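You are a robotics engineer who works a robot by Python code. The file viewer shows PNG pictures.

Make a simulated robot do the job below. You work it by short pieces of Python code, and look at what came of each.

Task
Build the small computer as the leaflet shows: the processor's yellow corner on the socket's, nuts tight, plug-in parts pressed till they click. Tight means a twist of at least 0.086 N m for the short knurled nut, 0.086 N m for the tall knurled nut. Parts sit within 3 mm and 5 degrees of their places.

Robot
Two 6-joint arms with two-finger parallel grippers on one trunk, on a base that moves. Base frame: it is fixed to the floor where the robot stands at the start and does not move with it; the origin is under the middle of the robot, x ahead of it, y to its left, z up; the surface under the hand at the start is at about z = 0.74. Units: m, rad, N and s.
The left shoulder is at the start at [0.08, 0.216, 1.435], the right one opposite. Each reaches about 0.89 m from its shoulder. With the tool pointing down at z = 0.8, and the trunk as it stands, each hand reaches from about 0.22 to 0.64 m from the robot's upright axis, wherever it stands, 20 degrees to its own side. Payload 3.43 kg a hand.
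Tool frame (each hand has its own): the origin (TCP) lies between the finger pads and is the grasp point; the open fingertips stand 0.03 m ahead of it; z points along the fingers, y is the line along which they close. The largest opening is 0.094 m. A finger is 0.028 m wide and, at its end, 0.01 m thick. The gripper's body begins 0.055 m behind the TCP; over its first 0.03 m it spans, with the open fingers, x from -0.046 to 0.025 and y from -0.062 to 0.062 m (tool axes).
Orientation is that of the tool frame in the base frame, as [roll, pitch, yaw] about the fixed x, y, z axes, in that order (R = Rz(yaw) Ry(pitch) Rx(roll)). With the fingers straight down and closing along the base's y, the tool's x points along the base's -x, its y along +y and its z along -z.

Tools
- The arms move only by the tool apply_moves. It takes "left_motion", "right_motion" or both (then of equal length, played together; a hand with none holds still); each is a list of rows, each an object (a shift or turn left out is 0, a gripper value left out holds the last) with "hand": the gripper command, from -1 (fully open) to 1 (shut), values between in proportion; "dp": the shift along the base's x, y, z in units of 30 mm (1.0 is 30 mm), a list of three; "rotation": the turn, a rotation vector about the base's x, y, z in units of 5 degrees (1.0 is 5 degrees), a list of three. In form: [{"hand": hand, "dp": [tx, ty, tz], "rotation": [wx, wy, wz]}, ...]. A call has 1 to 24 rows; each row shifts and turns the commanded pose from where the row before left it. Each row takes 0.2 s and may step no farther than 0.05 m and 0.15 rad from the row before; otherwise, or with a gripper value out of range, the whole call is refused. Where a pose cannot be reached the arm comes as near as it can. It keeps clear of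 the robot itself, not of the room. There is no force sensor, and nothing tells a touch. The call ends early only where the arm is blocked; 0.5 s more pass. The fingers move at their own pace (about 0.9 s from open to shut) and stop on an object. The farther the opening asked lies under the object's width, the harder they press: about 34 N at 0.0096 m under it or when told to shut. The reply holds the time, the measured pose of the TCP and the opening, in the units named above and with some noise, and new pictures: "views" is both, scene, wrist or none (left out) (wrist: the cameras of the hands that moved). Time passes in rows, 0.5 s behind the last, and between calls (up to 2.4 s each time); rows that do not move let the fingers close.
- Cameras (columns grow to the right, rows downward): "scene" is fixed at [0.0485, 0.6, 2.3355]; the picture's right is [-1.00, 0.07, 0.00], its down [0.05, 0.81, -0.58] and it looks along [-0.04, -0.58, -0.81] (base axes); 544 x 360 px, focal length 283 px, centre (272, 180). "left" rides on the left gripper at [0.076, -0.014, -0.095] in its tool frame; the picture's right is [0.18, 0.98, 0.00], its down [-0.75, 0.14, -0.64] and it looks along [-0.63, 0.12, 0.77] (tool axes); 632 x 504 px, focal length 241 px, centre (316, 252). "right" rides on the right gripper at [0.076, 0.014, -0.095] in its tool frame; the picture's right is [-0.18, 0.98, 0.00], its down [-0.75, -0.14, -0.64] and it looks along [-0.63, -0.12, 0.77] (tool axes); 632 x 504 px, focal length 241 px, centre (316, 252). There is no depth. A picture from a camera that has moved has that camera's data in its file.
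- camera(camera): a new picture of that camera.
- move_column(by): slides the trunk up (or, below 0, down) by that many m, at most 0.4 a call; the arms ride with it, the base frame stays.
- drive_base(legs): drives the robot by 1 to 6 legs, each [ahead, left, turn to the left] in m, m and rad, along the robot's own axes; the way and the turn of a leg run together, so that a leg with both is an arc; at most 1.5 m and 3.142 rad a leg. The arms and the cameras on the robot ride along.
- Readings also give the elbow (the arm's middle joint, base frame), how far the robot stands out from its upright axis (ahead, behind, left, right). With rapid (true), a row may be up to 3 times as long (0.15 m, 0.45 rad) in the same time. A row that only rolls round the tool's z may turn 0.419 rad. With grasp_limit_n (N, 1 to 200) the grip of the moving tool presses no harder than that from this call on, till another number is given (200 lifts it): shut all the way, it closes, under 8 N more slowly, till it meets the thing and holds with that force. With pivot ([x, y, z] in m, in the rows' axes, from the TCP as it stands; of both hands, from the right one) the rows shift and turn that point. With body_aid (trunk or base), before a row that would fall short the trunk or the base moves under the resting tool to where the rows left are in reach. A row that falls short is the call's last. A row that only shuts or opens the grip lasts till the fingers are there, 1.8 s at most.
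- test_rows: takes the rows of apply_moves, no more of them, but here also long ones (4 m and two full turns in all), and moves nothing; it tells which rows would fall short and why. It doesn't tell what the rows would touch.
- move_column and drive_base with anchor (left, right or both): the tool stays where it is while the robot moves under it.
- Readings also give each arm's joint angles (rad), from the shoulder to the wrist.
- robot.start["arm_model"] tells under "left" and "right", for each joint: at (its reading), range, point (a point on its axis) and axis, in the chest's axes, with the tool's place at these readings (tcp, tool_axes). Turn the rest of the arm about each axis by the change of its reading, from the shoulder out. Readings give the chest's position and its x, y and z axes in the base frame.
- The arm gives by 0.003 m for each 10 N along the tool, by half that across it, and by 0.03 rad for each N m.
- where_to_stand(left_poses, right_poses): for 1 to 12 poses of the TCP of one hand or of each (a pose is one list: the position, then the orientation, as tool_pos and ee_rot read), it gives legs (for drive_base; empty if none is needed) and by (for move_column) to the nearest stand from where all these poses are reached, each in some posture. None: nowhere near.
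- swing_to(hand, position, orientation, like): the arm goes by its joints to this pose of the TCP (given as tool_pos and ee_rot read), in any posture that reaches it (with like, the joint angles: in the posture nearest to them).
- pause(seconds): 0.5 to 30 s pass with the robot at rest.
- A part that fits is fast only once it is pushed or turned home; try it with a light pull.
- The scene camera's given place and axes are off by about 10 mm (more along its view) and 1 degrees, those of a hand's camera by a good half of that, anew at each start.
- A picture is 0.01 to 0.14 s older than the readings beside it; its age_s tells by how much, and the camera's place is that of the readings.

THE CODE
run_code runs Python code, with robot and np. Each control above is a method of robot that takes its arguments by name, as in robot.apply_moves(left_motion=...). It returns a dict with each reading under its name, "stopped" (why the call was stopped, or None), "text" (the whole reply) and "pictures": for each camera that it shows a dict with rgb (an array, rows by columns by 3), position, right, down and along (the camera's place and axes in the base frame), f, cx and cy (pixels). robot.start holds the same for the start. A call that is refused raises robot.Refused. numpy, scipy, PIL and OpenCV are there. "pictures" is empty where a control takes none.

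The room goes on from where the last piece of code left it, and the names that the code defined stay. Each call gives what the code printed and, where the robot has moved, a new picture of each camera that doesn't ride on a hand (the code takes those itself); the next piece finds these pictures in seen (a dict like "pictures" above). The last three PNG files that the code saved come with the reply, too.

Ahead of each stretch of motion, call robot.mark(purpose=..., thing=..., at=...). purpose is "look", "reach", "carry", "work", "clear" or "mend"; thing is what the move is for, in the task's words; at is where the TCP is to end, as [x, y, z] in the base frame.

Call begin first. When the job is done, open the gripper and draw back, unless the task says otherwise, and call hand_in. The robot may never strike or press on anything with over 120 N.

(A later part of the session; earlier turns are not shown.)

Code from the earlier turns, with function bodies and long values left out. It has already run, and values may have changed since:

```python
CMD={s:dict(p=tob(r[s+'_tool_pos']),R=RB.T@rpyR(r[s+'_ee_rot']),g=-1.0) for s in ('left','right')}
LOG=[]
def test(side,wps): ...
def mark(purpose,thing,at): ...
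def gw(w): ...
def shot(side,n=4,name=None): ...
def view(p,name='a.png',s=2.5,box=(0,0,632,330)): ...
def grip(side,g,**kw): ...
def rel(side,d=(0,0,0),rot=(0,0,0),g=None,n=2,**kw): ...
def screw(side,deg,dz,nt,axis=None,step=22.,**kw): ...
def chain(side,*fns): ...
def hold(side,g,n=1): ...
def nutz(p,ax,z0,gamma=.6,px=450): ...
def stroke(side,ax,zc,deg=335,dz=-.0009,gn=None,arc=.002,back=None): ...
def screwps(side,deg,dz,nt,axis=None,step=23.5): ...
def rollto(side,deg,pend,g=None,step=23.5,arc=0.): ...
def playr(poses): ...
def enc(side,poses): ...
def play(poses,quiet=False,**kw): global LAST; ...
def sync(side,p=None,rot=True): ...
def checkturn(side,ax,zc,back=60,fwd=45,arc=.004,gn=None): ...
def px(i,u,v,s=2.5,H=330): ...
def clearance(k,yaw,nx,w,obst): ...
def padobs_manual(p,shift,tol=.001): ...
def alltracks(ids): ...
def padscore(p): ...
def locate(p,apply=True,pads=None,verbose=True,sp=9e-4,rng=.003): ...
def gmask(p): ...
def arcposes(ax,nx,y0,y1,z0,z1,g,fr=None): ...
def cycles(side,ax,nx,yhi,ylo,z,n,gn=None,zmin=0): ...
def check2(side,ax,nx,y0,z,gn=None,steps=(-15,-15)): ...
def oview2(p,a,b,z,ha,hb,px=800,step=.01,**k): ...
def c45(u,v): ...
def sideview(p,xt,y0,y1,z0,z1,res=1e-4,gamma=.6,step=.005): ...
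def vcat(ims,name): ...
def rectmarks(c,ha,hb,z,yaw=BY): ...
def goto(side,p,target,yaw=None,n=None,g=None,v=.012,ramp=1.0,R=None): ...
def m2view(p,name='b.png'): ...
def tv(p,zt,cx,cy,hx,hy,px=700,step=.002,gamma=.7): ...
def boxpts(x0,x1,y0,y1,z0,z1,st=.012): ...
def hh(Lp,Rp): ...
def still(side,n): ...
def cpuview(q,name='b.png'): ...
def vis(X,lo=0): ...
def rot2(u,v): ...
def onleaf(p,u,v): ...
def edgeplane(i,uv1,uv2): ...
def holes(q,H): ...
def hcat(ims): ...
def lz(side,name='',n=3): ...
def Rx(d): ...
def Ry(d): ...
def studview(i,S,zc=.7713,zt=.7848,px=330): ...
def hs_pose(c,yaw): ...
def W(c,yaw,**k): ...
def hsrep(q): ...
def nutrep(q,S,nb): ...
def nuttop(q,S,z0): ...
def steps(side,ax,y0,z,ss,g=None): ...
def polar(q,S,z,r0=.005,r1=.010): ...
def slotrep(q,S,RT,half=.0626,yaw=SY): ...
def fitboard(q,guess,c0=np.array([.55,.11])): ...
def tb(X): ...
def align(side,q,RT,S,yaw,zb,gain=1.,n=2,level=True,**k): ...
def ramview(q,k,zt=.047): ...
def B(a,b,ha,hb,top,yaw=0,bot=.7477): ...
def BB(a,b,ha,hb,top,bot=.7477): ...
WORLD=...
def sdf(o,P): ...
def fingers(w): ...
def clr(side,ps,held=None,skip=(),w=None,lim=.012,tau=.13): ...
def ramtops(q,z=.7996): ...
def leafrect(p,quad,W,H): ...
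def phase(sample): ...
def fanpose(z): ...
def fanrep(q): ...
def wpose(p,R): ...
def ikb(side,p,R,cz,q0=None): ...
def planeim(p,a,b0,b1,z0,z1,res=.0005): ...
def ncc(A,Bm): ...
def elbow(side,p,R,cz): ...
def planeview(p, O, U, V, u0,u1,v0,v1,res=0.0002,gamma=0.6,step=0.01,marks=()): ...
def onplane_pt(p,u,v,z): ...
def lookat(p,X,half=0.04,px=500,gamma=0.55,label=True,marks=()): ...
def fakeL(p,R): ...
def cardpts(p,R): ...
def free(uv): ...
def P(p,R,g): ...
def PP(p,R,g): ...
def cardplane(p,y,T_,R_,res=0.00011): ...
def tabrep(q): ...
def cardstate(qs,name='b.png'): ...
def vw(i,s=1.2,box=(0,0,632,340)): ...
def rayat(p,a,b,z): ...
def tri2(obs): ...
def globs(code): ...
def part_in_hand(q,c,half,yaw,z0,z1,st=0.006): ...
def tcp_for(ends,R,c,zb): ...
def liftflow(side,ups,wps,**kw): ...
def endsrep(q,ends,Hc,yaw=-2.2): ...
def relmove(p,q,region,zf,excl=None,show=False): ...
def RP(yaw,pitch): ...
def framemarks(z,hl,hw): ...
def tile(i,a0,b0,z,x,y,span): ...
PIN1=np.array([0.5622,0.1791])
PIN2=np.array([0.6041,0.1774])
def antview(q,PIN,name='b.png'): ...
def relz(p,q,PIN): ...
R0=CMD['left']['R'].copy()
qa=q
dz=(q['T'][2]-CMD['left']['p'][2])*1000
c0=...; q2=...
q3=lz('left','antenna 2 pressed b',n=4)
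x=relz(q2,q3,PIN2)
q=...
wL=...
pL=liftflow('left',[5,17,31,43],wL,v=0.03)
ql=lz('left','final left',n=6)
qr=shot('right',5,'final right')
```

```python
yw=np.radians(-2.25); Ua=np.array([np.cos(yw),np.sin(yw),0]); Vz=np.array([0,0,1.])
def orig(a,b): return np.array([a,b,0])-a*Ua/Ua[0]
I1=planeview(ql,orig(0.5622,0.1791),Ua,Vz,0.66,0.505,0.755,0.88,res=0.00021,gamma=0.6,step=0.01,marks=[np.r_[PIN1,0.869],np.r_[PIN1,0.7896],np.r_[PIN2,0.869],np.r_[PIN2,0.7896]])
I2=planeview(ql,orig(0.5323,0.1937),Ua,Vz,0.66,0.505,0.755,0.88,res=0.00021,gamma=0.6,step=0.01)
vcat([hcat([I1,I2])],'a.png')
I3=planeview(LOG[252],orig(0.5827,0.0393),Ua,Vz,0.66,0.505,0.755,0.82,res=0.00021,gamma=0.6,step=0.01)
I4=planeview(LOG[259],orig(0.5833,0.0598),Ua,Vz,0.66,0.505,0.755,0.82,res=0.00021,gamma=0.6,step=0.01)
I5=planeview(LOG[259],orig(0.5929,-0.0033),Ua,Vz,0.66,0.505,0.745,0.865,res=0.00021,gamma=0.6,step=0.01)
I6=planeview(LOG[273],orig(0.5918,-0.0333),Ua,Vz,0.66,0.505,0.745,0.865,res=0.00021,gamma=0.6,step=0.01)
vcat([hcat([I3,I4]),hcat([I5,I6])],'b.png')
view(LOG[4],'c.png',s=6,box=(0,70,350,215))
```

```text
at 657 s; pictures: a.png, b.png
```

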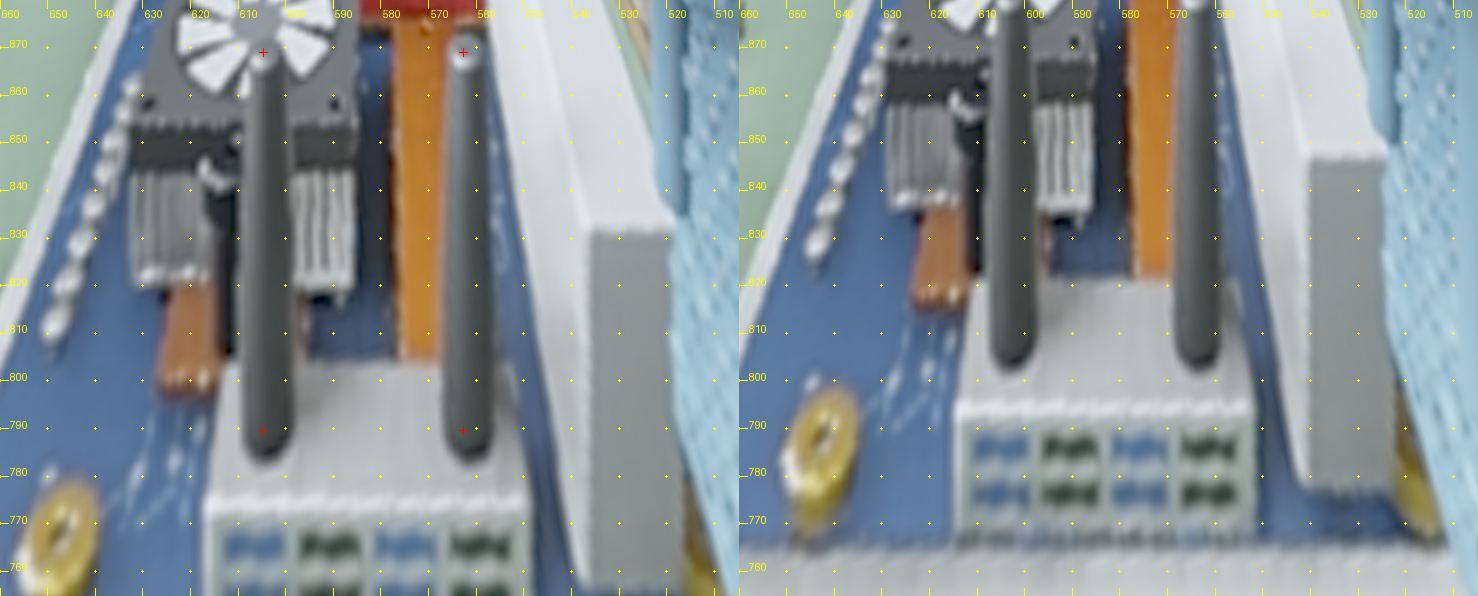

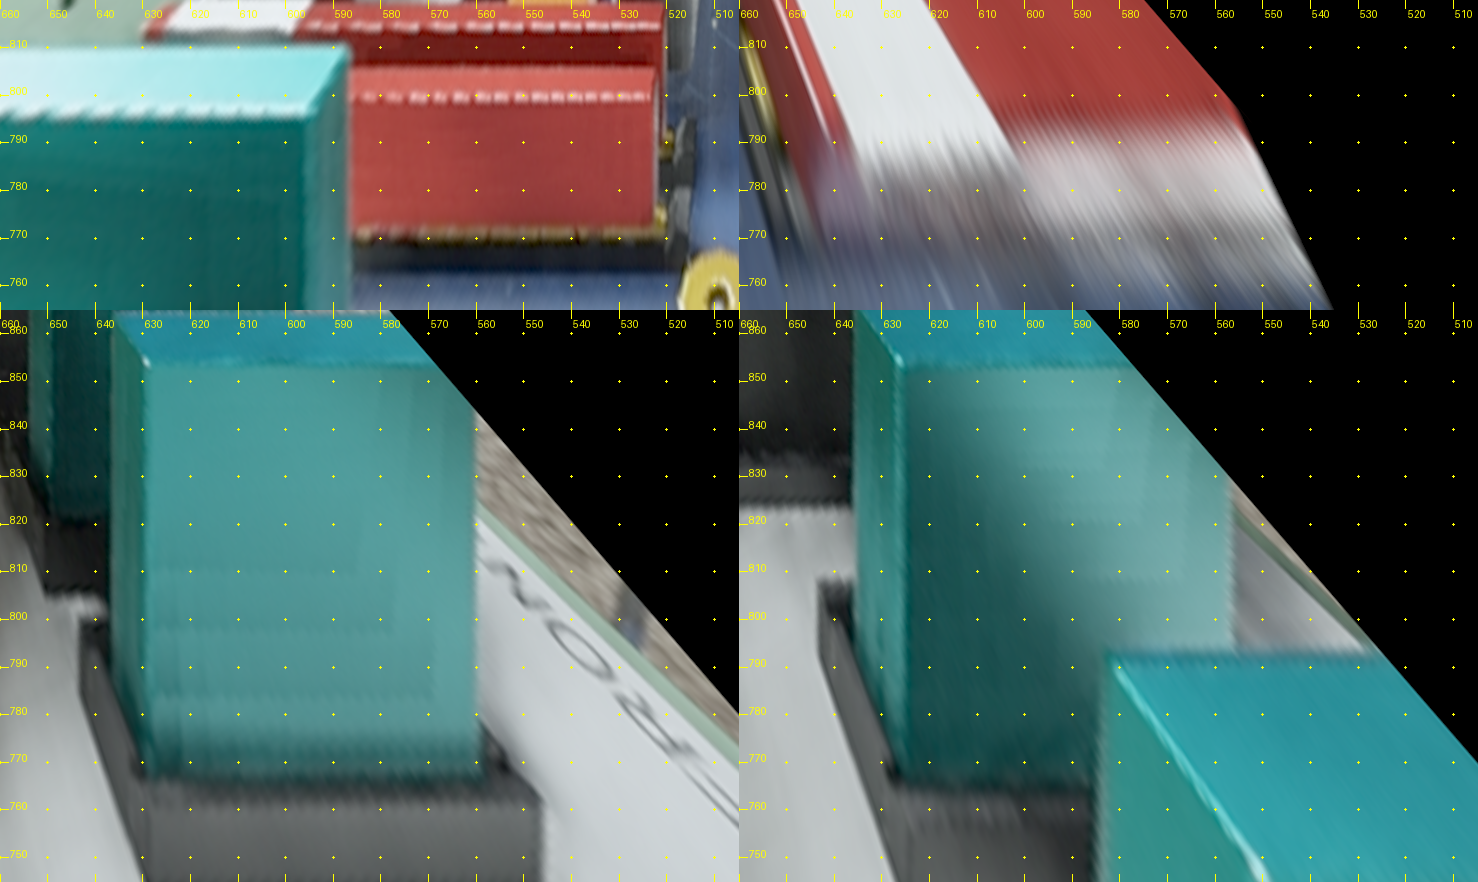

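Request:
hand_in()

```text
Handed in.
```

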